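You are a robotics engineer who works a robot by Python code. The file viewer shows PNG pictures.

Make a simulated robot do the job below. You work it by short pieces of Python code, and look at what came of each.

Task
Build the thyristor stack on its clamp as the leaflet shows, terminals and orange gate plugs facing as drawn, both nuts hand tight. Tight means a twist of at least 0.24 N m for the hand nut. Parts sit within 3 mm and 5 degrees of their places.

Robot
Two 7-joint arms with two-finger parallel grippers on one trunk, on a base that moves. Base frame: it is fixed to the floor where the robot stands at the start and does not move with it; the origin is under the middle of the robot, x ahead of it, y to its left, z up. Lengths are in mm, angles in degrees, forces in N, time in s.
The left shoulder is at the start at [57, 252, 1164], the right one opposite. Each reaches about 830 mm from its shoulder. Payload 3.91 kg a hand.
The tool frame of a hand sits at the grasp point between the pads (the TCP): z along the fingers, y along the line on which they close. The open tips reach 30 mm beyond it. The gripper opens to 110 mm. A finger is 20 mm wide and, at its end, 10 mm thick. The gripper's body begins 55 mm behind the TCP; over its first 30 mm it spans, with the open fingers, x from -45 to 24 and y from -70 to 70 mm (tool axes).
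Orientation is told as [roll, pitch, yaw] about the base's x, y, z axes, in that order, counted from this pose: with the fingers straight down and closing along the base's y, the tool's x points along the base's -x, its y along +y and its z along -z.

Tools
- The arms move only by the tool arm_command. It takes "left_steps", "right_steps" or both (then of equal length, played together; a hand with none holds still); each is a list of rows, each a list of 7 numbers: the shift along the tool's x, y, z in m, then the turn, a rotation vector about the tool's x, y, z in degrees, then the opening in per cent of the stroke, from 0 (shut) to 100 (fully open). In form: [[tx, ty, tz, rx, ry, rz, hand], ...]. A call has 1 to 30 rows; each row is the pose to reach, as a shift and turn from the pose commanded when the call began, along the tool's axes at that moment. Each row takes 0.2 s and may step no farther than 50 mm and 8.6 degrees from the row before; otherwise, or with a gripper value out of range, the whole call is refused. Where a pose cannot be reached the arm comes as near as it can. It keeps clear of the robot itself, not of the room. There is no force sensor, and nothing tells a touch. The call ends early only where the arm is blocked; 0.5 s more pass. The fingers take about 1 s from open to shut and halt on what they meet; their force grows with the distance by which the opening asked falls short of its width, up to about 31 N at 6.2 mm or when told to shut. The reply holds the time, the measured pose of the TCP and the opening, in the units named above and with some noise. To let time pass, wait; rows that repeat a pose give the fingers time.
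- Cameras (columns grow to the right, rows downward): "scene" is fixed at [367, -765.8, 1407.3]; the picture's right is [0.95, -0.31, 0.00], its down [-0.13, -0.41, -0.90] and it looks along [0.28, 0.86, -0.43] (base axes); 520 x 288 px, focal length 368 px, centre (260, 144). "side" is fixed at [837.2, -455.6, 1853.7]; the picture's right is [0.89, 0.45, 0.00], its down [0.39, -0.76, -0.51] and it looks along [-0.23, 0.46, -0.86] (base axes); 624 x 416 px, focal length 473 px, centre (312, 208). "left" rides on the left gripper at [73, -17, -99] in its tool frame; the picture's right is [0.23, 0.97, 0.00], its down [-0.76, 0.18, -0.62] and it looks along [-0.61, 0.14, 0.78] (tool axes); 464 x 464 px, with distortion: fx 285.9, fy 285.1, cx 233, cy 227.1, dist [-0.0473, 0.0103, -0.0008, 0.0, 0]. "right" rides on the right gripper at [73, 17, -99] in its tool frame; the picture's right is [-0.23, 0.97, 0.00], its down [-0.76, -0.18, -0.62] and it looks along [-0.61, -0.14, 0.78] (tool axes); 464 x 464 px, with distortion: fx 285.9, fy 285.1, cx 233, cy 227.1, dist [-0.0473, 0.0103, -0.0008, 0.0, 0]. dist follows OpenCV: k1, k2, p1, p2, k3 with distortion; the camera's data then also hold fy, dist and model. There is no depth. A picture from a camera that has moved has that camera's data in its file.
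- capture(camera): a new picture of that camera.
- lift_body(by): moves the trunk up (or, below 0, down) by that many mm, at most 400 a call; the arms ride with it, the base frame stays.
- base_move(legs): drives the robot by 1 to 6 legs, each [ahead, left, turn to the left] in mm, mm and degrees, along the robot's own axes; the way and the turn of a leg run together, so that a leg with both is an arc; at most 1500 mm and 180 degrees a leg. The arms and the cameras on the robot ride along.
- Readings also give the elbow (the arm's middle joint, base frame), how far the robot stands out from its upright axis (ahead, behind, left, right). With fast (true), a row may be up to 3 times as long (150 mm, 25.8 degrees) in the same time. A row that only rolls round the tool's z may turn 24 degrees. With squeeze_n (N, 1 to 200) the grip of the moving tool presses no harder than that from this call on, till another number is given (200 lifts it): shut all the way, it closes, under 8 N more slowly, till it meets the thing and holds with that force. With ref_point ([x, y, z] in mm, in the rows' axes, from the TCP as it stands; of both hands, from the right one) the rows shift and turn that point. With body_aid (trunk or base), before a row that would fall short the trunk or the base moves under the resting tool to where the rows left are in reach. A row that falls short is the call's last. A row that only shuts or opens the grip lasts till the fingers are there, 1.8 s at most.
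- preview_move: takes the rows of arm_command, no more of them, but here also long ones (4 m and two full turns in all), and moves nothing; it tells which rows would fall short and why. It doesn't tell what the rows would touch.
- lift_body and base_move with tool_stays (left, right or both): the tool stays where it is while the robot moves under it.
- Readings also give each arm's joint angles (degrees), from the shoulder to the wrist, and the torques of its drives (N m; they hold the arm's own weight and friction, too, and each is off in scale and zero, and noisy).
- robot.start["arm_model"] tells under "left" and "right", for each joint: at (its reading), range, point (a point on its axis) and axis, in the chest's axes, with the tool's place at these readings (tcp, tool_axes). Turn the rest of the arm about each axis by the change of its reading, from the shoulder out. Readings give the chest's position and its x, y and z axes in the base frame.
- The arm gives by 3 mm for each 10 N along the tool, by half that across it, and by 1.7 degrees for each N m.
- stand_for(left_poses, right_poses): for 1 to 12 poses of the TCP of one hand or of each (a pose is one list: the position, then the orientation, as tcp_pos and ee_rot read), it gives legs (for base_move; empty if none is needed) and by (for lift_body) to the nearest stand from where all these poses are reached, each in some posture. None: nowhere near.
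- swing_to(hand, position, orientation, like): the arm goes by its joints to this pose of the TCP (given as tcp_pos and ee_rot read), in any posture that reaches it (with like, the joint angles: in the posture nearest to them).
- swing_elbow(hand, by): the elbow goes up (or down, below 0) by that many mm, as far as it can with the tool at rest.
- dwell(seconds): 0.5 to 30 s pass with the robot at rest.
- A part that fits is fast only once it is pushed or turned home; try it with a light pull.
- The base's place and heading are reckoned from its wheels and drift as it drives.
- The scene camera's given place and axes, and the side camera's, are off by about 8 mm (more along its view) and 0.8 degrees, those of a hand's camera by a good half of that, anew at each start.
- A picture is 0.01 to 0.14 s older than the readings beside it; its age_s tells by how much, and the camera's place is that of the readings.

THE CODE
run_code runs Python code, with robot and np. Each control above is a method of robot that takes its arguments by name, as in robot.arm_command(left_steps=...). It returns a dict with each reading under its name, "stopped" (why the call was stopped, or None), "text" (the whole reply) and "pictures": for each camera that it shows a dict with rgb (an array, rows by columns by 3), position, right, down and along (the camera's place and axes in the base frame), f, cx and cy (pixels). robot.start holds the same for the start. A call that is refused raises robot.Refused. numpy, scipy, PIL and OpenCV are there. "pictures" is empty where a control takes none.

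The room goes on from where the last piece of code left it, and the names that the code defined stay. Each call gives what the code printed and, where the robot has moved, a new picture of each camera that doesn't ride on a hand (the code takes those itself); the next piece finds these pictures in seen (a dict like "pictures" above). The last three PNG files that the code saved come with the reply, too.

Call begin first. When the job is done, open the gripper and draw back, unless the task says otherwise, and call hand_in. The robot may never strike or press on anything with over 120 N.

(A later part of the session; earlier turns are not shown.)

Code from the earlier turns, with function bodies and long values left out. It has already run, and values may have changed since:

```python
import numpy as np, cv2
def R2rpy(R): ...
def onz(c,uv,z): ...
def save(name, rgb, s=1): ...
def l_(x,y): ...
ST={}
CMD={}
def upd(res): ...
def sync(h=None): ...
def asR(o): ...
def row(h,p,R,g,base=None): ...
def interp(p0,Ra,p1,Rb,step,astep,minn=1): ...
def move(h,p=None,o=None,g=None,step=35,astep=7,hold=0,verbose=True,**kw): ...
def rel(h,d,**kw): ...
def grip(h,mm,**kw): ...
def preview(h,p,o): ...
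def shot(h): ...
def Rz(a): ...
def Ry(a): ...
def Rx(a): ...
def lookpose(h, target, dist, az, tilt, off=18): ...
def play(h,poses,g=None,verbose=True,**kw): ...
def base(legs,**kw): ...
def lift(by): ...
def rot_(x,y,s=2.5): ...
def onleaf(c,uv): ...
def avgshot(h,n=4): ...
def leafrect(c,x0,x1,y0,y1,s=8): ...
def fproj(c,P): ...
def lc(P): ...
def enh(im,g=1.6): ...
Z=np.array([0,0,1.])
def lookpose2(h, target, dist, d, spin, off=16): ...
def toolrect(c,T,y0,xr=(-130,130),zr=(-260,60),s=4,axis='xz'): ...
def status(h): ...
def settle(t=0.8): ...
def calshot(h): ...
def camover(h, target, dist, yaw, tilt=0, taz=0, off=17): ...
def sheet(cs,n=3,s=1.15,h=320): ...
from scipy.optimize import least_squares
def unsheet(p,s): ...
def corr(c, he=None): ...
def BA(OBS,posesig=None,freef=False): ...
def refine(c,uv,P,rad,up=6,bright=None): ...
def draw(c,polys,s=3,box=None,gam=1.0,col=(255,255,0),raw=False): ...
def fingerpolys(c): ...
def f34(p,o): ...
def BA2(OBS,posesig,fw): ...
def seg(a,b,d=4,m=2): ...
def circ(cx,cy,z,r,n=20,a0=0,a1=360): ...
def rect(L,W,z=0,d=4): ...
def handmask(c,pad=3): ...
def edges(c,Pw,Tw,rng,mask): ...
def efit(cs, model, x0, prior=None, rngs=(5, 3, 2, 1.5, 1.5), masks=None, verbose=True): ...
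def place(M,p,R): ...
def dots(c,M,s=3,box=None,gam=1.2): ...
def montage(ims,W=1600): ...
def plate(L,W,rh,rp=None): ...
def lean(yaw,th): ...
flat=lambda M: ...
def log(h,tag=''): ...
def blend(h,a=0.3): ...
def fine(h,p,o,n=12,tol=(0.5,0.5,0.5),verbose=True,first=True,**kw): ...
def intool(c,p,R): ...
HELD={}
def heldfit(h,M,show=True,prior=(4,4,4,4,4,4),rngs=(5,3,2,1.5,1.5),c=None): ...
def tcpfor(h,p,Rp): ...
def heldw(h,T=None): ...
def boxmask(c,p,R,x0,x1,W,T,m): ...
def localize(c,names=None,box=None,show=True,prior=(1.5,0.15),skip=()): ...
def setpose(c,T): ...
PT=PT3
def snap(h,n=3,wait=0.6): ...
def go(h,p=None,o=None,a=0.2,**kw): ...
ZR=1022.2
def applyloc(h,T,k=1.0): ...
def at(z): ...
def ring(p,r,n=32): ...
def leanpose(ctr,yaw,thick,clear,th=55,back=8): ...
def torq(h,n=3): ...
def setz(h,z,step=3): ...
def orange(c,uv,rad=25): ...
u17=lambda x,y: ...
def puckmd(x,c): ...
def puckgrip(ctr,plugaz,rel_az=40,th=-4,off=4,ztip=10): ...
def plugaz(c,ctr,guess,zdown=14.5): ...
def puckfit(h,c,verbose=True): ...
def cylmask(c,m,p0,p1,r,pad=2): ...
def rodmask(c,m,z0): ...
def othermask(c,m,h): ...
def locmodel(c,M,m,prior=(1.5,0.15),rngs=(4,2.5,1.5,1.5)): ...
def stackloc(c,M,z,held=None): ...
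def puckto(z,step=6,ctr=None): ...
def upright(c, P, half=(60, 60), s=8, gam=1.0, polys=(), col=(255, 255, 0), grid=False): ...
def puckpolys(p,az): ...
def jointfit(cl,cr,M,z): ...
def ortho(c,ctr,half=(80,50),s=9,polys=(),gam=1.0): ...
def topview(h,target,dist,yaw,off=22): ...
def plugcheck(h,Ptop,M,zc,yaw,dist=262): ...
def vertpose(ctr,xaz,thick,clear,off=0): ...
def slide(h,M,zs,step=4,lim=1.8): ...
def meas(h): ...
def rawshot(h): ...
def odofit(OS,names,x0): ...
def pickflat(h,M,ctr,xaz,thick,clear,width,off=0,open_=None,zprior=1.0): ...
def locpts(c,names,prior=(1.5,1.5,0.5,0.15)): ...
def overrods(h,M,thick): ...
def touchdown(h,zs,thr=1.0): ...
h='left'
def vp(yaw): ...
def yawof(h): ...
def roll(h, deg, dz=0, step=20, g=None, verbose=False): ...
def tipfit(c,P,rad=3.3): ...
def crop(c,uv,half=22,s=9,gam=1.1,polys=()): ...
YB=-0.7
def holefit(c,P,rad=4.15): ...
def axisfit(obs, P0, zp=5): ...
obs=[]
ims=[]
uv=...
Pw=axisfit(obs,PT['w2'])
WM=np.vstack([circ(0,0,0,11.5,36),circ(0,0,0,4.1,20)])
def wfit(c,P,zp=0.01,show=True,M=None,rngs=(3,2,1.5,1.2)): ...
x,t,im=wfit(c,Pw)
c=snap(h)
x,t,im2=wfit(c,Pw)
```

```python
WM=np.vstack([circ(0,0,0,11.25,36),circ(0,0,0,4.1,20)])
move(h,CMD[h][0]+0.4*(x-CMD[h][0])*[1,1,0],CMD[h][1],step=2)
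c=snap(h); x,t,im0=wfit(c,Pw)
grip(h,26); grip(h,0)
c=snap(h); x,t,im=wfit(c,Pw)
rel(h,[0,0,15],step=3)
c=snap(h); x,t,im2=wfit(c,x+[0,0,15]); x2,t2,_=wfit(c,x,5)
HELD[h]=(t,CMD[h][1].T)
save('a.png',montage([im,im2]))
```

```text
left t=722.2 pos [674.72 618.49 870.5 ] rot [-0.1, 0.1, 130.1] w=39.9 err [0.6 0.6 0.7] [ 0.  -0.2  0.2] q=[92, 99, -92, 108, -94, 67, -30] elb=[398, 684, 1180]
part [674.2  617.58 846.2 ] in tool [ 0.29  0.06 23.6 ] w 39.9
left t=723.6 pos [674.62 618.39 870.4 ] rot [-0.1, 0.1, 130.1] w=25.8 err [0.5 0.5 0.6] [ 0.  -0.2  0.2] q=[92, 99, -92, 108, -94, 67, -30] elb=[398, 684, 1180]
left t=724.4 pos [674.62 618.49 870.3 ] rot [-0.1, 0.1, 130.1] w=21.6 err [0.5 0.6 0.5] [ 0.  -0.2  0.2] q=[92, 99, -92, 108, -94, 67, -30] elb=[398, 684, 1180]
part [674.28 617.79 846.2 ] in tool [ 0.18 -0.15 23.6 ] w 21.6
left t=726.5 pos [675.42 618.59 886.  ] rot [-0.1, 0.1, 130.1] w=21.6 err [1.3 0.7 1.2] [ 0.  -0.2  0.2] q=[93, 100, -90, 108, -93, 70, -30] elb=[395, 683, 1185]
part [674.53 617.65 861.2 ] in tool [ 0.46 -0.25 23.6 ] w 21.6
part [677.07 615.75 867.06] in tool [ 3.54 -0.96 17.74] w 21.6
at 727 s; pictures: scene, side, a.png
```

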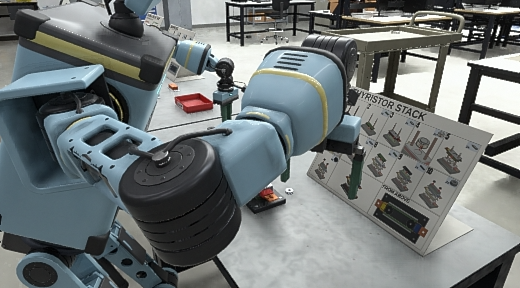

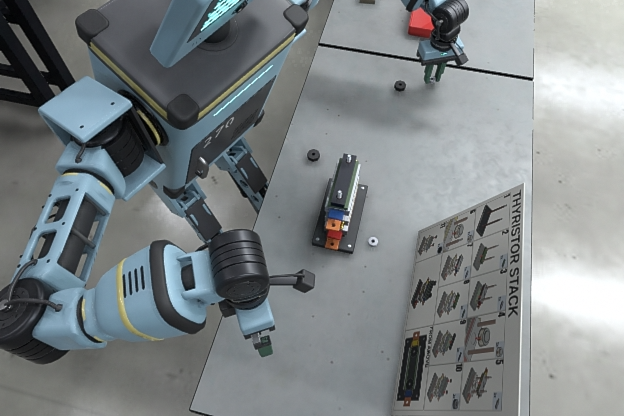

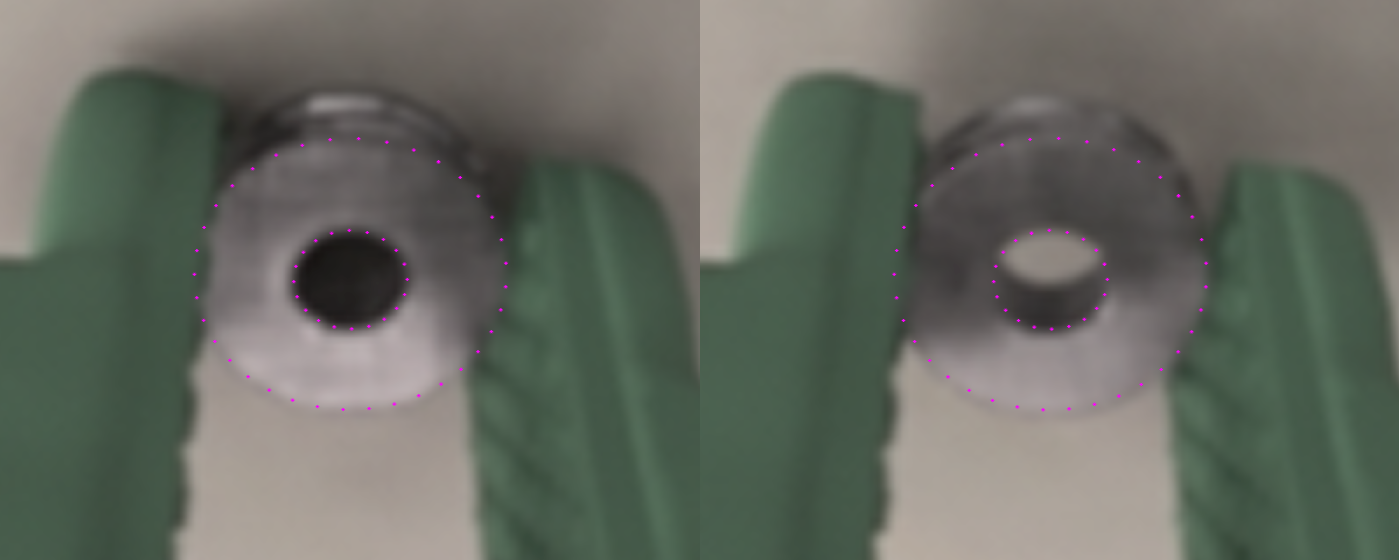

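```python
HELD[h]=(np.array([0.3,-0.25,23.6]),CMD[h][1].T)
go(h,CMD[h][0]*[1,1,0]+[0,0,1110],CMD[h][1],a=0.2)
go(h,np.r_[PT['tL'][:2],1110],vp(160),a=0.3)
sync('right')
print(status('right'), ST['chest position'], ST['chest axes'])
for az in (60,70,80):
  for tilt in (75,85):
    for spin in (0,45,90):
        p,R=lookpose2('right',np.r_[PT['tL'][:2],1020],270,Rz(az)@Ry(-tilt)@[0,0,-1],spin,off=16)
        print(az,tilt,spin,p,R2rpy(R),end=' ')
        try: r=preview('right',p,R)
        except Exception as e: print('ERR',str(e)[:100])
```

```text
left t=728.9 pos [ 672.62  616.59 1111.2 ] rot [-0.1, 0.1, 130.1] w=21.6 err [-1.4 -1.3  1.2] [ 0.  -0.2  0.2] q=[105, 100, -61, 107, -82, 110, -30] elb=[393, 685, 1196]
left t=732.1 pos [ 621.55  145.29 1109.8 ] rot [-0.2, -0.1, 160.0] w=21.6 err [ 1.   1.5 -0.2] [0.2 0.  0.1] q=[122, 31, -76, 123, -72, 101, 86] elb=[678, 440, 1231]
right t=732.1 pos [ 636.97 -270.48 1101.1 ] rot [0.0, 0.0, -134.4] w=110.0 err [0. 0. 0.] [0. 0. 0.] q=[120, 60, -78, 111, -80, 106, -4] elb=[395, -448, 1205] [291.9, 108.1, 1181.7] [[0.9043, -0.1765, -0.3888], [0.1916, 0.9815, 0.0001], [0.3815, -0.0746, 0.9213]]
60 75 0 [ 551.81   24.86 1103.14] [-20.81 -56.57  84.48] right hand would fall short: row 10, 11 (row 10: joint 4 at its end (1 is at the shoulder); short by 13.0 mm and 7.0 degrees; the last pose is in reach with the trunk moved by -400.0 mm; with body_aid the robot looks for a place from which the rows are in reach)
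60 75 45 [ 577.57    6.1  1090.56] [ 50.56 -46.53  13.35] right hand would fall short: row 6, 7, 8, 9, 10, 11, 12 (row 6: joint 4 at its end (1 is at the shoulder); short by 19.0 mm and 11.0 degrees; another posture of the arm reaches the last pose; with body_aid the robot looks for a place from which the rows are in reach)
60 75 90 [ 584.9    -7.58 1060.02] [ 75.42  -8.69 -11.22] right hand would fall short: row 6, 7 (row 6: joint 4 at its end (1 is at the shoulder); short by 8.0 mm and 4.0 degrees; another posture of the arm reaches the last pose; with body_aid the robot looks for a place from which the rows are in reach)
60 85 0 [ 545.64   14.17 1078.03] [-30.75 -65.36  93.2 ] right hand would fall short: row 10, 11 (row 10: joint 4 at its end (1 is at the shoulder); short by 19.0 mm and 9.0 degrees; no clear posture reaches the last pose from here; it does with the base -71.0 mm ahead and 71.0 to the left; it does with the tool turned by [-19.0, 18.0, 15.0] degrees about the base axes; with body_aid the robot looks for a place from which the rows are in reach)
60 85 45 [ 572.51   -2.66 1065.05] [ 62.62 -52.82   4.13] right hand would fall short: row 5, 6, 7, 8, 9, 10, 11, 12 (row 5: joint 4 at its end (1 is at the shoulder); short by 16.0 mm and 10.0 degrees; another posture of the arm reaches the last pose; with body_aid the robot looks for a place from which the rows are in reach)
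60 85 90 [ 582.56  -11.64 1033.56] [ 85.09 -11.78 -12.94] right hand would fall short: row 5, 6, 7, 8, 9 (row 5: joint 4 at its end (1 is at the shoulder); short by 13.0 mm and 6.0 degrees; another posture of the arm reaches the last pose; with body_aid the robot looks for a place from which the rows are in reach)
70 75 0 [ 573.5    14.73 1103.14] [-20.81 -56.57  94.48] every row is in reach
70 75 45 [ 602.12    0.72 1090.56] [ 50.56 -46.53  23.35] every row is in reach
70 75 90 [ 611.72  -11.48 1060.02] [75.42 -8.69 -1.22] every row is in reach
70 85 0 [ 569.27    3.12 1078.03] [-30.75 -65.36 103.2 ] right hand would fall short: row 10 (row 10: joint 4 at its end (1 is at the shoulder); short by 6.0 mm and 3.0 degrees; the last pose is in reach with the trunk moved by 50.0 mm; with body_aid the robot looks for a place from which the rows are in reach)
70 85 45 [ 598.66   -8.78 1065.05] [ 62.62 -52.82  14.13] every row is in reach
70 85 90 [ 610.12  -15.89 1033.56] [ 85.09 -11.78  -2.94] every row is in reach
80 75 0 [ 596.62    8.51 1103.14] [-20.81 -56.57 104.48] every row is in reach
80 75 45 [ 627.24   -0.31 1090.56] [ 50.56 -46.53  33.35] every row is in reach
80 75 90 [ 638.81  -10.66 1060.02] [75.42 -8.69  8.78] every row is in reach
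80 85 0 [ 594.47   -3.65 1078.03] [-30.75 -65.36 113.2 ] every row is in reach
80 85 45 [ 625.48  -10.27 1065.05] [ 62.62 -52.82  24.13] every row is in reach
80 85 90 [ 637.99  -15.28 1033.56] [ 85.09 -11.78   7.06] every row is in reach
at 732 s; pictures: scene, side
```

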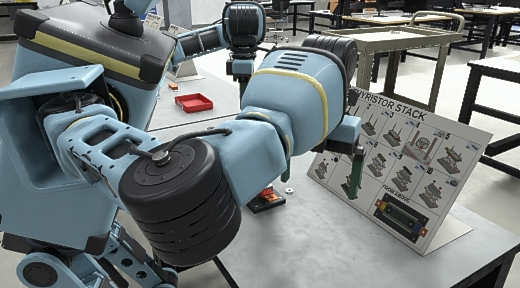

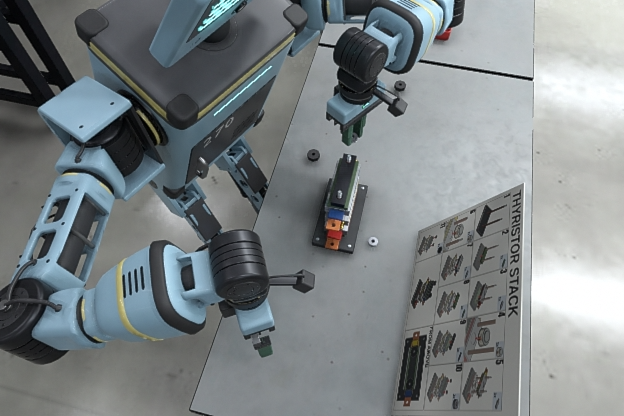

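```python
OBS_D=Rz(80)@Ry(-85)@[0,0,-1]
def obspose(rod,dist=270): return lookpose2('right',np.r_[PT[rod][:2],1020],dist,OBS_D,30,off=16)
p,R=obspose('tL'); print(p,R2rpy(R),R)
grip('right',4)
preview('right',[620,-200,1110],vp(-20))
go('right',[620,-200,1110],vp(-20),a=0.3)
preview('right',p+[0,-110,30],R)
```

```text
[ 616.44   -8.05 1072.11] [ 43.11 -63.86  42.17] [[-0.33 -0.94  0.03]
 [-0.3   0.13  0.95]
 [-0.9   0.3  -0.32]]
right t=733.4 pos [ 636.87 -270.48 1101.2 ] rot [0.0, 0.0, -134.4] w=3.4 err [-0.1 -0.   0.1] [0. 0. 0.] q=[120, 60, -78, 111, -80, 106, -4] elb=[395, -446, 1204]
every row is in reach
right t=737.3 pos [ 620.04 -200.92 1109.7 ] rot [0.1, 0.0, -20.0] w=3.4 err [ 0.  -0.9 -0.3] [ 0.1 -0.   0.1] q=[124, 54, -79, 118, -75, 104, -105] elb=[426, -428, 1215]
right hand would fall short: row 7, 8 (row 7: joint 7 at its end (1 is at the shoulder); short by 9.0 mm and 11.0 degrees; another posture of the arm reaches the last pose; with body_aid the robot looks for a place from which the rows are in reach)
at 737 s; pictures: scene, side
```

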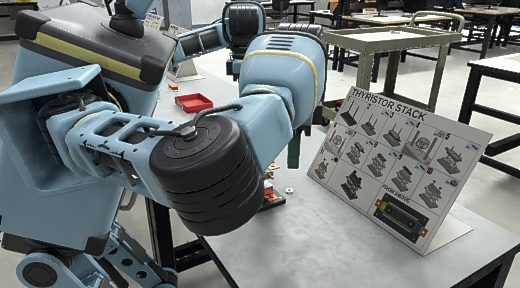

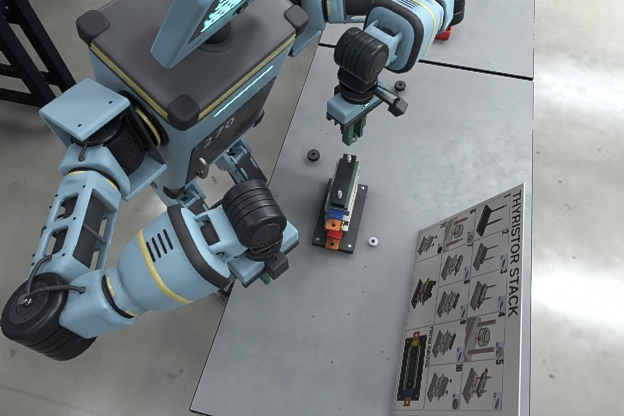

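```python
for spin in (30,45,60,75,90):
    p,R=lookpose2('right',np.r_[PT['tL'][:2],1020],270,OBS_D,spin,off=16)
    for d in ([0,-110,30],[0,-60,30],[0,0,0]):
        print(spin,d,p+d,end=' '); preview('right',p+d,R)
```

```text
30 [0, -110, 30] [ 616.44 -118.05 1102.11] right hand would fall short: row 7, 8 (row 7: joint 7 at its end (1 is at the shoulder); short by 9.0 mm and 11.0 degrees; another posture of the arm reaches the last pose; with body_aid the robot looks for a place from which the rows are in reach)
30 [0, -60, 30] [ 616.44  -68.05 1102.11] right hand would fall short: row 7, 8 (row 7: joint 6, 7 at its end (1 is at the shoulder); short by 7.0 mm and 7.0 degrees; another posture of the arm reaches the last pose; with body_aid the robot looks for a place from which the rows are in reach)
30 [0, 0, 0] [ 616.44   -8.05 1072.11] right hand would fall short: row 7, 8 (row 7: joint 7 at its end (1 is at the shoulder); short by 11.0 mm and 6.0 degrees; another posture of the arm reaches the last pose; with body_aid the robot looks for a place from which the rows are in reach)
45 [0, -110, 30] [ 625.48 -120.27 1095.05] right hand would fall short: row 7 (row 7: joint 6, 7 at its end (1 is at the shoulder); short by 9.0 mm and 11.0 degrees; another posture of the arm reaches the last pose; with body_aid the robot looks for a place from which the rows are in reach)
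45 [0, -60, 30] [ 625.48  -70.27 1095.05] right hand would fall short: row 7 (row 7: joint 6, 7 at its end (1 is at the shoulder); short by 10.0 mm and 8.0 degrees; another posture of the arm reaches the last pose; with body_aid the robot looks for a place from which the rows are in reach)
45 [0, 0, 0] [ 625.48  -10.27 1065.05] right hand would fall short: row 7 (row 7: joint 7 at its end (1 is at the shoulder); short by 21.0 mm and 11.0 degrees; another posture of the arm reaches the last pose; with body_aid the robot looks for a place from which the rows are in reach)
60 [0, -110, 30] [ 632.37 -122.31 1085.84] every row is in reach
60 [0, -60, 30] [ 632.37  -72.31 1085.84] every row is in reach
60 [0, 0, 0] [ 632.37  -12.31 1055.84] every row is in reach
75 [0, -110, 30] [ 636.64 -124.01 1075.09] every row is in reach
75 [0, -60, 30] [ 636.64  -74.01 1075.09] every row is in reach
75 [0, 0, 0] [ 636.64  -14.01 1045.09] every row is in reach
90 [0, -110, 30] [ 637.99 -125.28 1063.56] every row is in reach
90 [0, -60, 30] [ 637.99  -75.28 1063.56] every row is in reach
90 [0, 0, 0] [ 637.99  -15.28 1033.56] every row is in reach
at 737 s; pictures: scene, side
```

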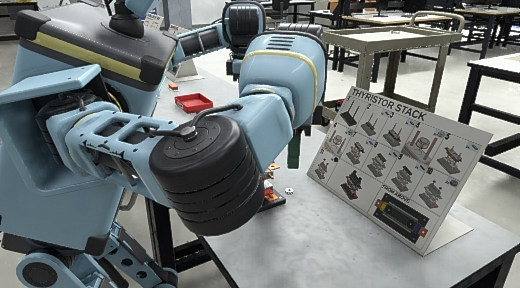

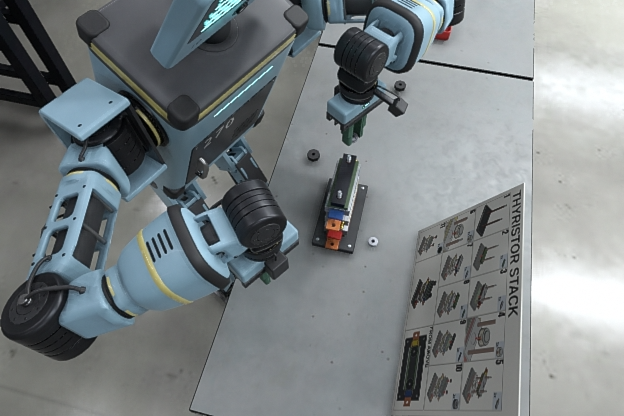

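```python
def obspose(rod,dist=270): return lookpose2('right',np.r_[PT[rod][:2],1020],dist,OBS_D,75,off=16)
p,R=obspose('tL')
go('right',p+[0,-110,30],R,a=0.4)
cr=snap('right'); save('a.png',draw(cr,[PT['tL'],PT['tR']],2.2,(0,0,464,464),1.1))
```

```text
right t=740.6 pos [ 636.18 -123.59 1074.2 ] rot [79.9, -26.2, 10.0] w=3.4 err [-0.5  0.4 -0.9] [-0.1 -0.3  0. ] q=[54, 36, -15, 106, -54, 87, -173] elb=[389, -361, 956]
at 741 s; pictures: scene, side, a.png
```

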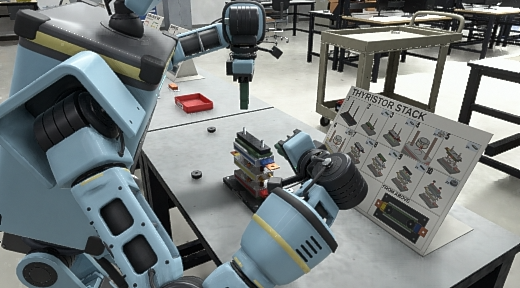

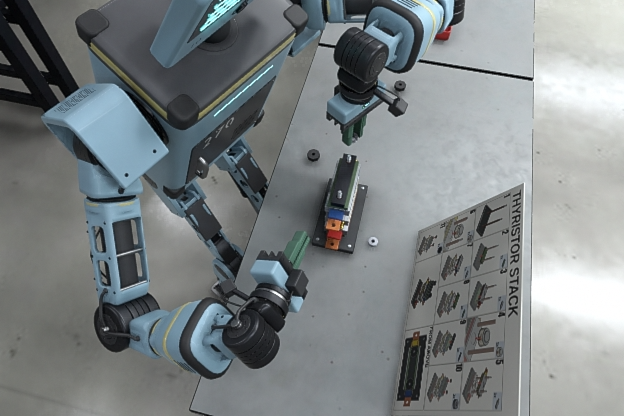

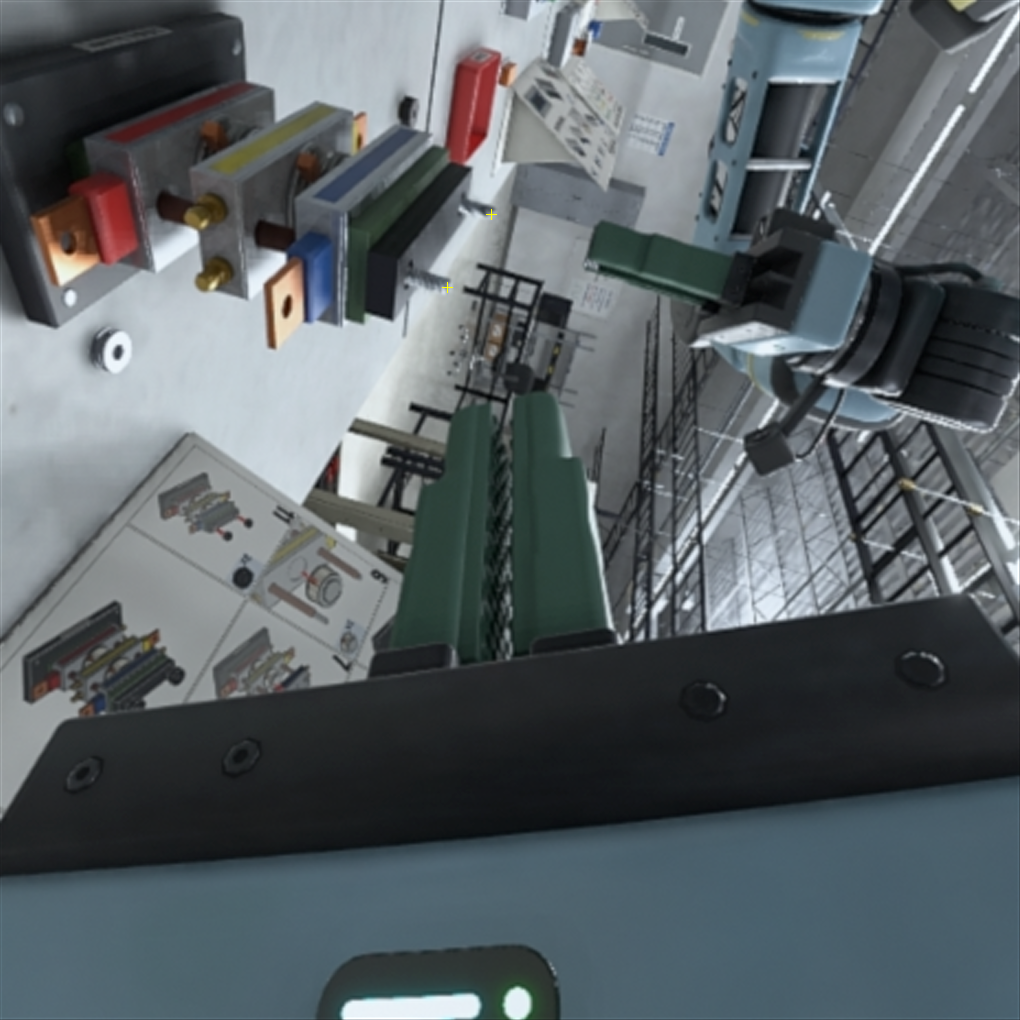

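```python
def obspose(rod,dist=270): return lookpose2('right',np.r_[PT[rod][:2],1024],dist,OBS_D,88,off=16)
p,R=obspose('tL',280); print(p)
go('right',p+[0,-60,30],R,a=0.4,step=20)
go('right',p,R,a=0.4,step=12)
cr=snap('right'); save('a.png',draw(cr,[PT['tL'],PT['tR']],2.2,(0,0,464,330),1.1))
save('b.png',upright(cr,PT['tL']+[0,0,15],(70,60),8,1.1,[PT['tL'],PT['tR']]))
```

```text
[ 636.26  -24.95 1039.98]
right t=742.1 pos [ 635.21  -84.29 1068.7 ] rot [84.2, -13.7, 7.3] w=3.4 err [-1.1  0.7 -1.3] [-0.3 -0.1 -0. ] q=[53, 34, -20, 108, -55, 81, -161] elb=[389, -349, 943]
right t=743.6 pos [ 637.89  -25.48 1039.4 ] rot [84.1, -13.8, 7.3] w=3.4 err [ 1.6 -0.5 -0.6] [-0.4 -0.2 -0. ] q=[52, 29, -26, 110, -63, 76, -161] elb=[398, -319, 926]
at 744 s; pictures: scene, side, a.png, b.png
```

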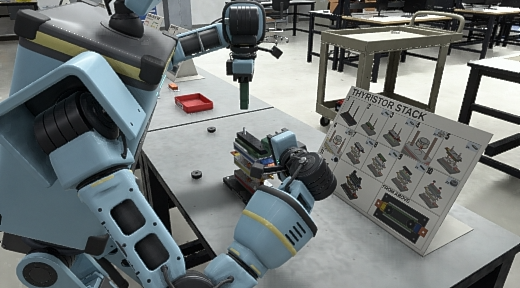

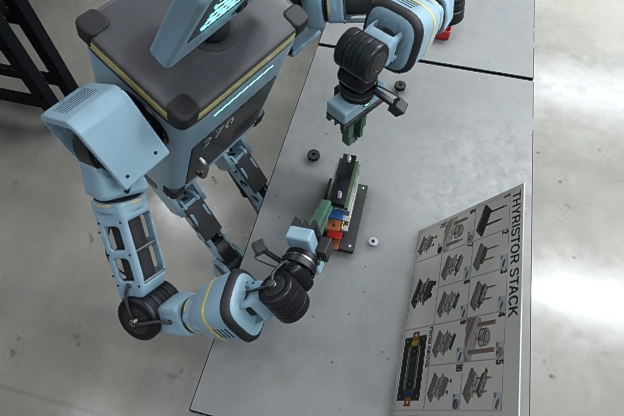

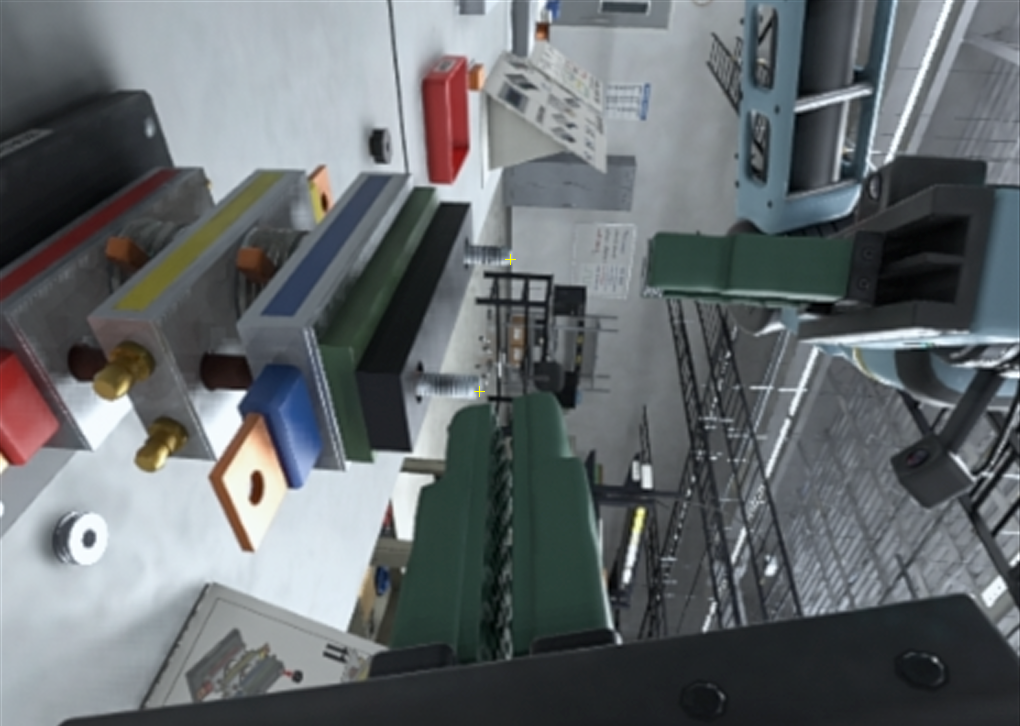

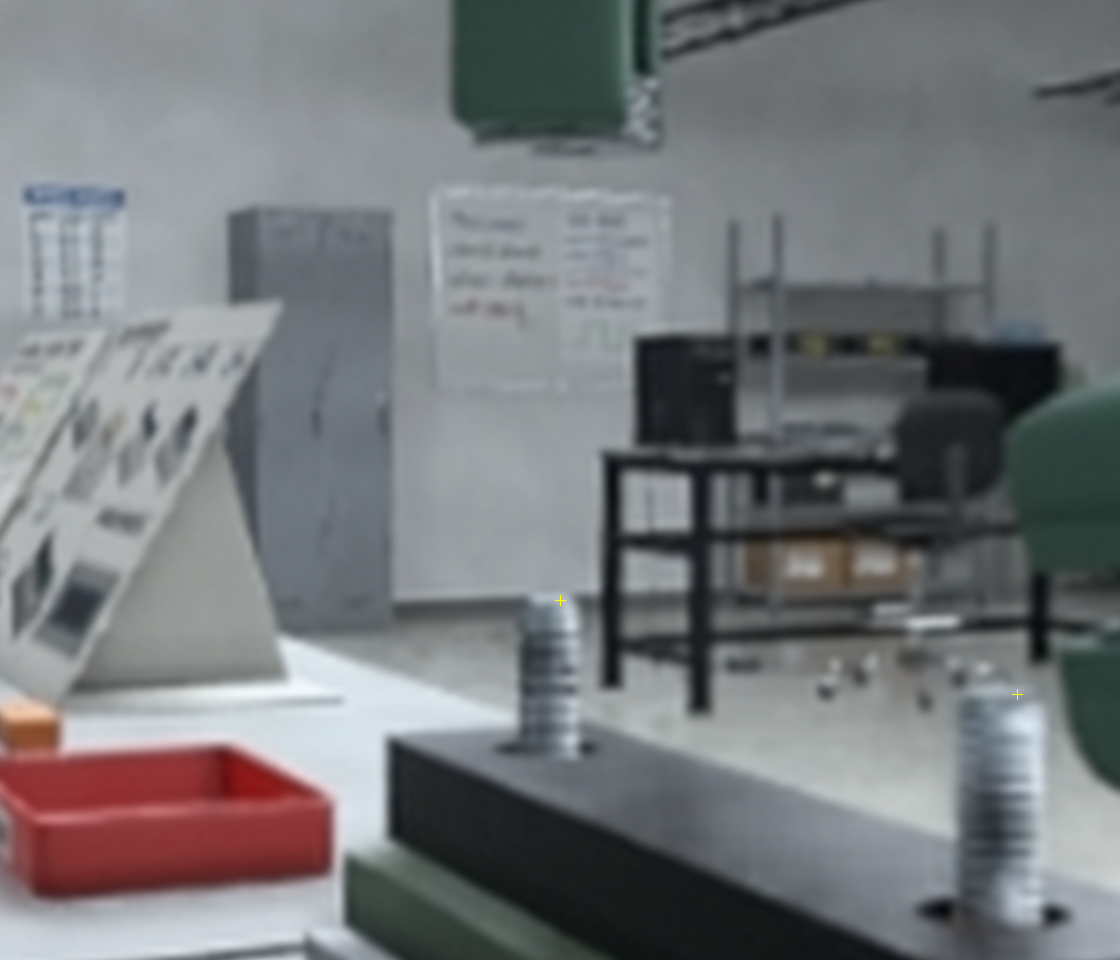

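```python
def rawonz(c,uv,z):
    d=c['along']+np.array(c['right'])*(uv[0]-c['cx'])/c['f']+np.array(c['down'])*(uv[1]-c['cy'])/c['f']; o=np.array(c['position']); return o+d*(z-o[2])/d[2]
print('table edge',rawonz(seen['side'],(260,215),838),rawonz(seen['side'],(192,410),838))
def rodsee(rod,z=ZR):
    c=snap('left'); uv=tipfit(c,PT[rod]); P=np.ravel(onz(corr(c),uv,z)); t=CMD['left'][1].T@(P-CMD['left'][0])
    print('rod seen',P-PT[rod],'tool',t,'read',meas('left')[0]-CMD['left'][0]); return c,uv,P,t
move(h,np.r_[PT['tL'][:2],1092],vp(170),step=8)
c,uv,P,t=rodsee('tL')
x,tw,im=wfit(c,heldw(h,CMD[h])[0])
save('a.png',montage([crop(c,uv,40,7,polys=[ring(P,3.3)]),im]))
cr=snap('right',wait=0); save('b.png',upright(cr,PT['tL']+[0,0,20],(35,45),10,1.1,[PT['tL'],ring(x,11.25),ring(x-[0,0,7],11.25)]))
```

```text
table edge [456.23   7.53 838.  ] [ 561.87 -441.78  838.  ]
left t=745.1 pos [ 620.66  142.78 1092.6 ] rot [-0.1, 0.0, 169.4] w=21.6 err [ 0.1 -1.   0.6] [ 0.1 -0.  -0.5] q=[122, 31, -79, 124, -74, 99, 95] elb=[675, 440, 1229]
rod seen [-1.13 -0.21  0.  ] tool [-1.08  0.41 69.8 ] read [-0.02 -1.06  0.2 ]
part [ 620.59  143.85 1068.4 ] in tool [-0.01 -0.11 23.6 ] w 21.6
at 746 s; pictures: scene, side, a.png, b.png
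```

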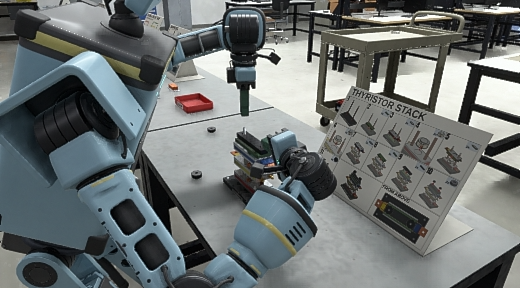

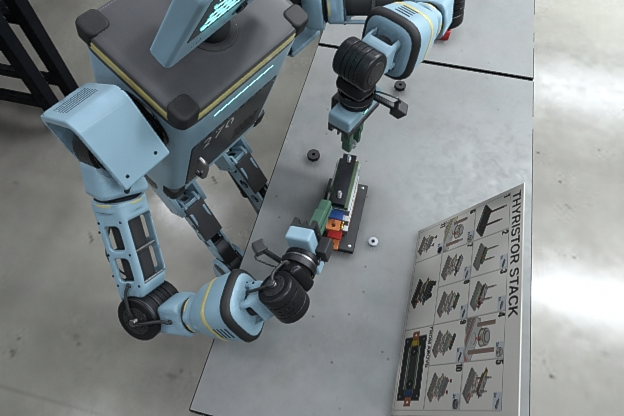

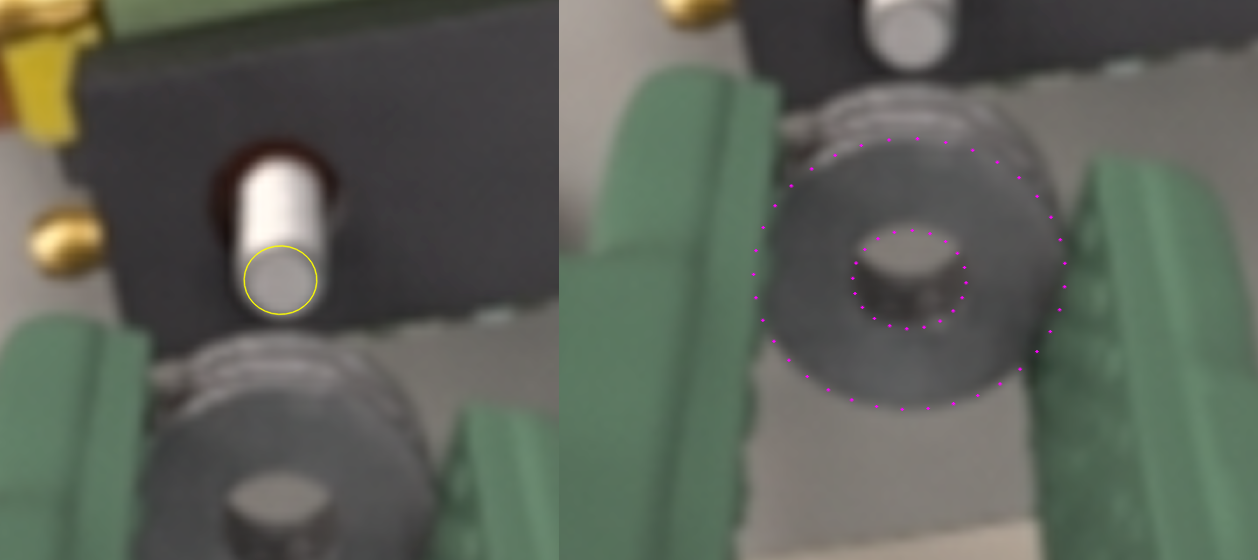

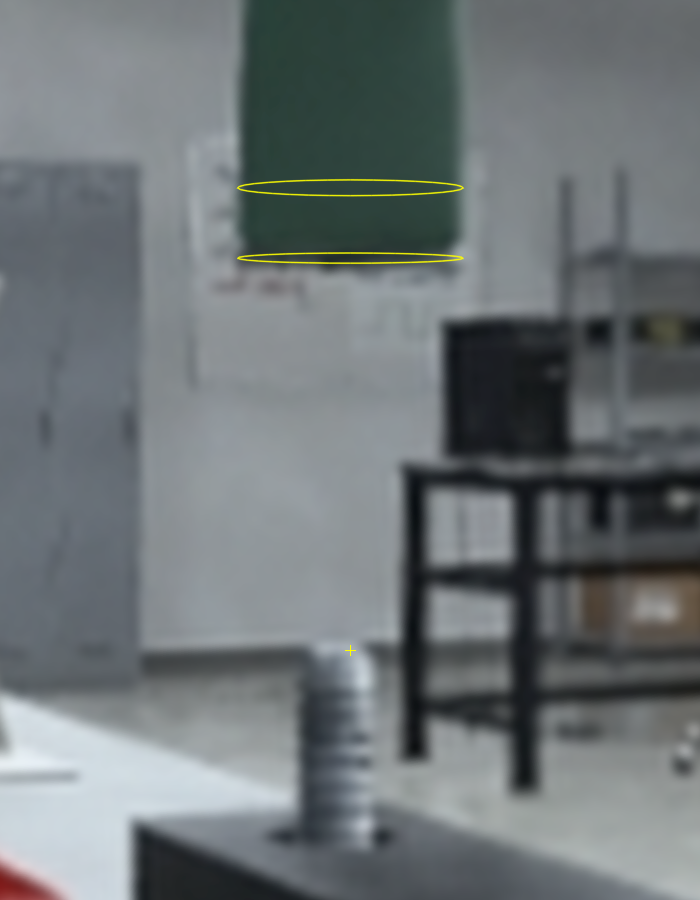

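```python
def prof(cr,P,z0,z1,half=22,s=10):
    cc=corr(cr); d=np.array(P,float)-cc['position']; d[2]=0; d/=np.linalg.norm(d); r=np.cross(d,Z)
    xs=np.arange(-half,half+1e-6,1/s); zs=np.arange(z0,z1,0.25); X,Zz=np.meshgrid(xs,zs)
    W=np.c_[np.array(P[:2])+X.reshape(-1,1)*r[:2],Zz.ravel()]
    uv=fproj(cc,W).astype(np.float32).reshape(X.shape+(2,))
    im=cv2.remap(cr['rgb'].astype(np.float32),uv[...,0],uv[...,1],cv2.INTER_CUBIC).mean(0)
    g=np.zeros(len(xs)); g[4:-4]=np.linalg.norm(im[8:]-im[:-8],axis=1); return xs,g,im,r
def pair(cr,P,z0,z1,hw,tol=2.5,wt=0.7):
    xs,g,im,r=prof(cr,P,z0,z1); best=(-1,)
    for c0 in np.arange(-tol,tol,0.05):
        for w in np.arange(hw-wt,hw+wt,0.05):
            a,b=np.interp([c0-w,c0+w],xs,g); sc=np.sqrt(a)+np.sqrt(b)
            if sc>best[0]: best=(sc,c0,w,a,b)
    return np.round(best[1:],2)
def sideview(rod,ztip,half=(30,28),zc=8,s=14):
    cr=snap('right',n=4,wait=0.3); P=PT[rod]
    f=pair(cr,P,ztip+4,ztip+16,10.7,wt=1.0); rd=pair(cr,P,1006,min(1019,ztip-3),3.8,tol=3,wt=0.5) if ztip>1011 else None
    print('observer: finger',f,'rod',rd)
    return cr,upright(cr,P+[0,0,zc],half,s,1.1)
move(h,CMD[h][0]+[-1.2,-0.2,-35],CMD[h][1],step=6)
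c=snap(h); x,tw,im=wfit(c,heldw(h,CMD[h])[0])
A=np.r_[CMD[h][0][:2],1003]
save('a.png',crop(c,fproj(corr(c),x+[0,0,-10])[0],50,9,polys=[ring(A,4),ring(A+[0,0,5],4),ring(A+[0,0,19],4)]))
cr,im=sideview('tL',CMD[h][0][2]-30); save('b.png',im)
```

```text
left t=747.3 pos [ 618.96  142.68 1055.5 ] rot [-0.1, -0.2, 170.0] w=21.6 err [-0.4 -0.9 -1.5] [0.1 0.2 0.1] q=[119, 31, -82, 126, -79, 96, 97] elb=[680, 440, 1207]
part [ 619.63  143.68 1033.4 ] in tool [ 0.22 -0.18 23.6 ] w 21.6
Traceback (most recent call last):
  File "code110", line 24, in <module>
    cr,im=sideview('tL',CMD[h][0][2]-30); save('b.png',im)
          ~~~~~~~~^^^^^^^^^^^^^^^^^^^^^^
  File "code110", line 16, in sideview
    cr=snap('right',n=4,wait=0.3); P=PT[rod]
  File "code36", line 19, in snap
    if wait: settle(wait)
             ~~~~~~^^^^^^
  File "code16", line 8, in settle
    def settle(t=0.8): return upd(robot.dwell(seconds=t))
                                  ~~~~~~~~~~~^^^^^^^^^^^
Refused: 0.3 is not a number from 0.5 to 30
at 748 s; pictures: scene, side, a.png
```

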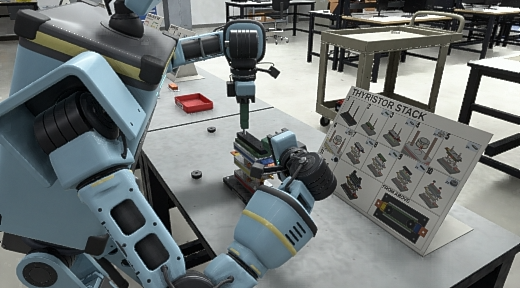

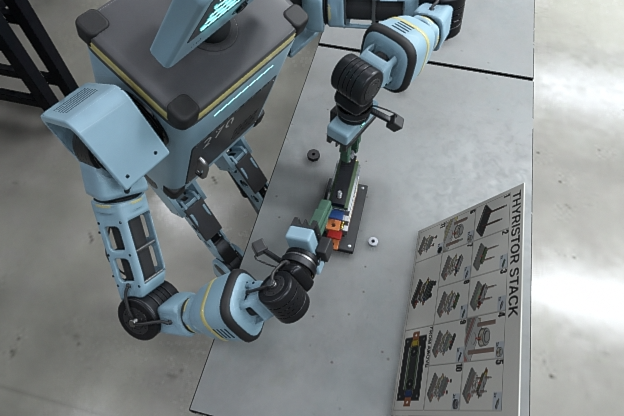

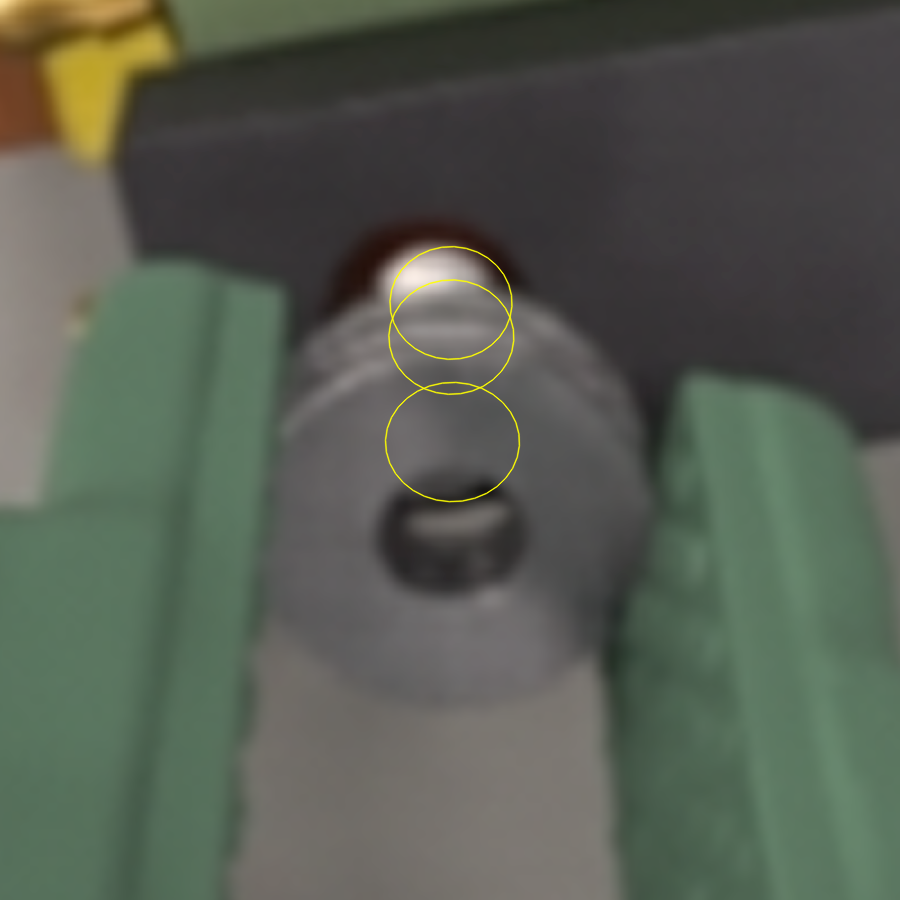

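```python
def sideview(rod,ztip,half=(30,28),zc=8,s=14):
    cr=snap('right',n=4,wait=0); P=PT[rod]
    f=pair(cr,P,ztip+4,ztip+16,10.7,wt=1.0); rd=pair(cr,P,1006,min(1019,ztip-3),3.8,tol=3,wt=0.5) if ztip>1011 else None
    print('observer: finger',f,'rod',rd)
    return cr,upright(cr,P+[0,0,zc],half,s,1.1)
cr,im=sideview('tL',CMD[h][0][2]-30); save('b.png',im)
c=snap(h,n=6)
A=np.r_[CMD[h][0][:2],1003]
save('a.png',crop(c,fproj(corr(c),x+[0,0,-15])[0],32,14,gam=1.8,polys=[ring(A,4)]))
```

```text
observer: finger [-1.45 10.95 89.98 53.56] rod [-2.1   3.3  83.44 52.07]
at 748 s; pictures: scene, side, b.png, a.png
```

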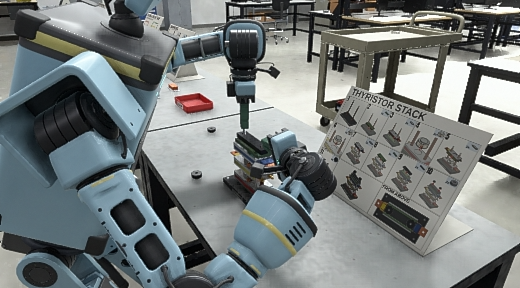

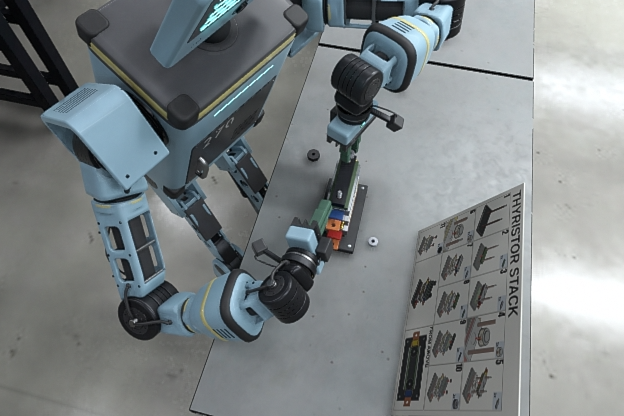

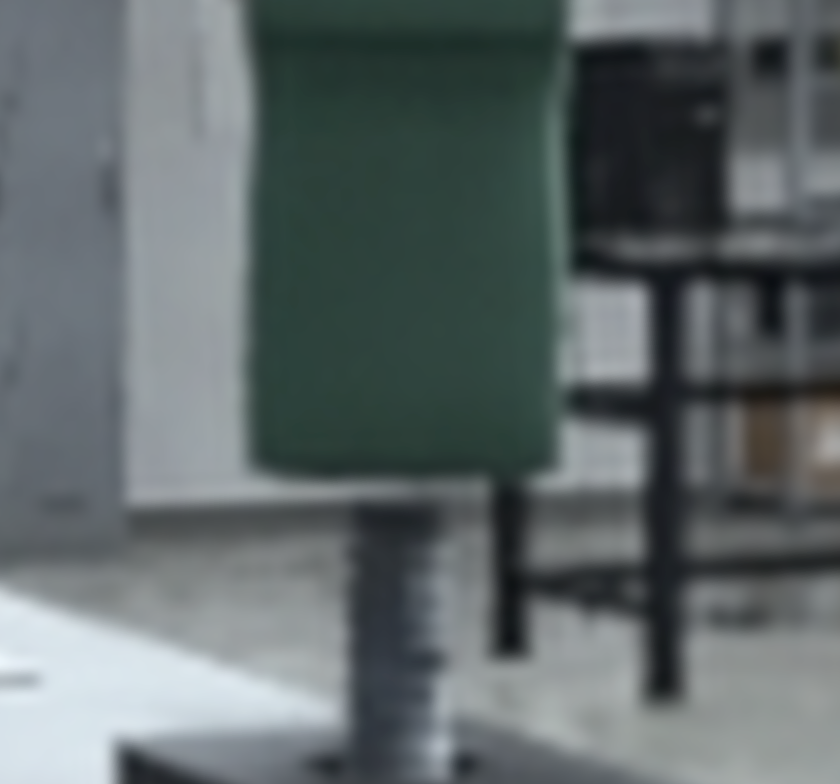

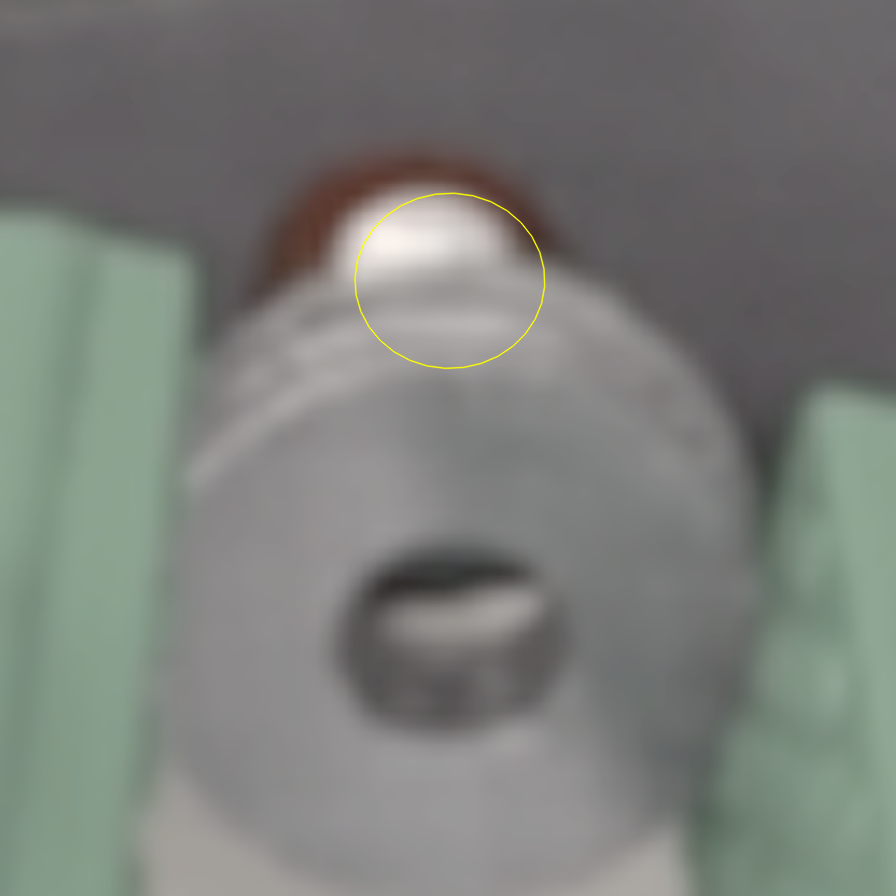

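```python
move(h,CMD[h][0]+[-0.05,0.9,0],CMD[h][1],step=6)
c=snap(h,n=6); A=np.r_[CMD[h][0][:2],1003]
im1=crop(c,fproj(corr(c),x+[0,0,-15])[0],32,12,gam=1.8,polys=[ring(A,4)])
cr,im2=sideview('tL',CMD[h][0][2]-30); save('a.png',montage([im1,cv2.resize(im2,(768,768))]))
```

```text
left t=749.1 pos [ 619.66  143.48 1054.6 ] rot [-0.1, -0.1, 170.0] w=21.6 err [ 0.3 -1.  -2.4] [0.1 0.1 0.1] q=[119, 32, -82, 126, -79, 96, 97] elb=[680, 441, 1204]
observer: finger [-1.65 11.05 86.11 48.64] rod [-2.1   3.3  73.22 43.69]
at 750 s; pictures: scene, side, a.png
```

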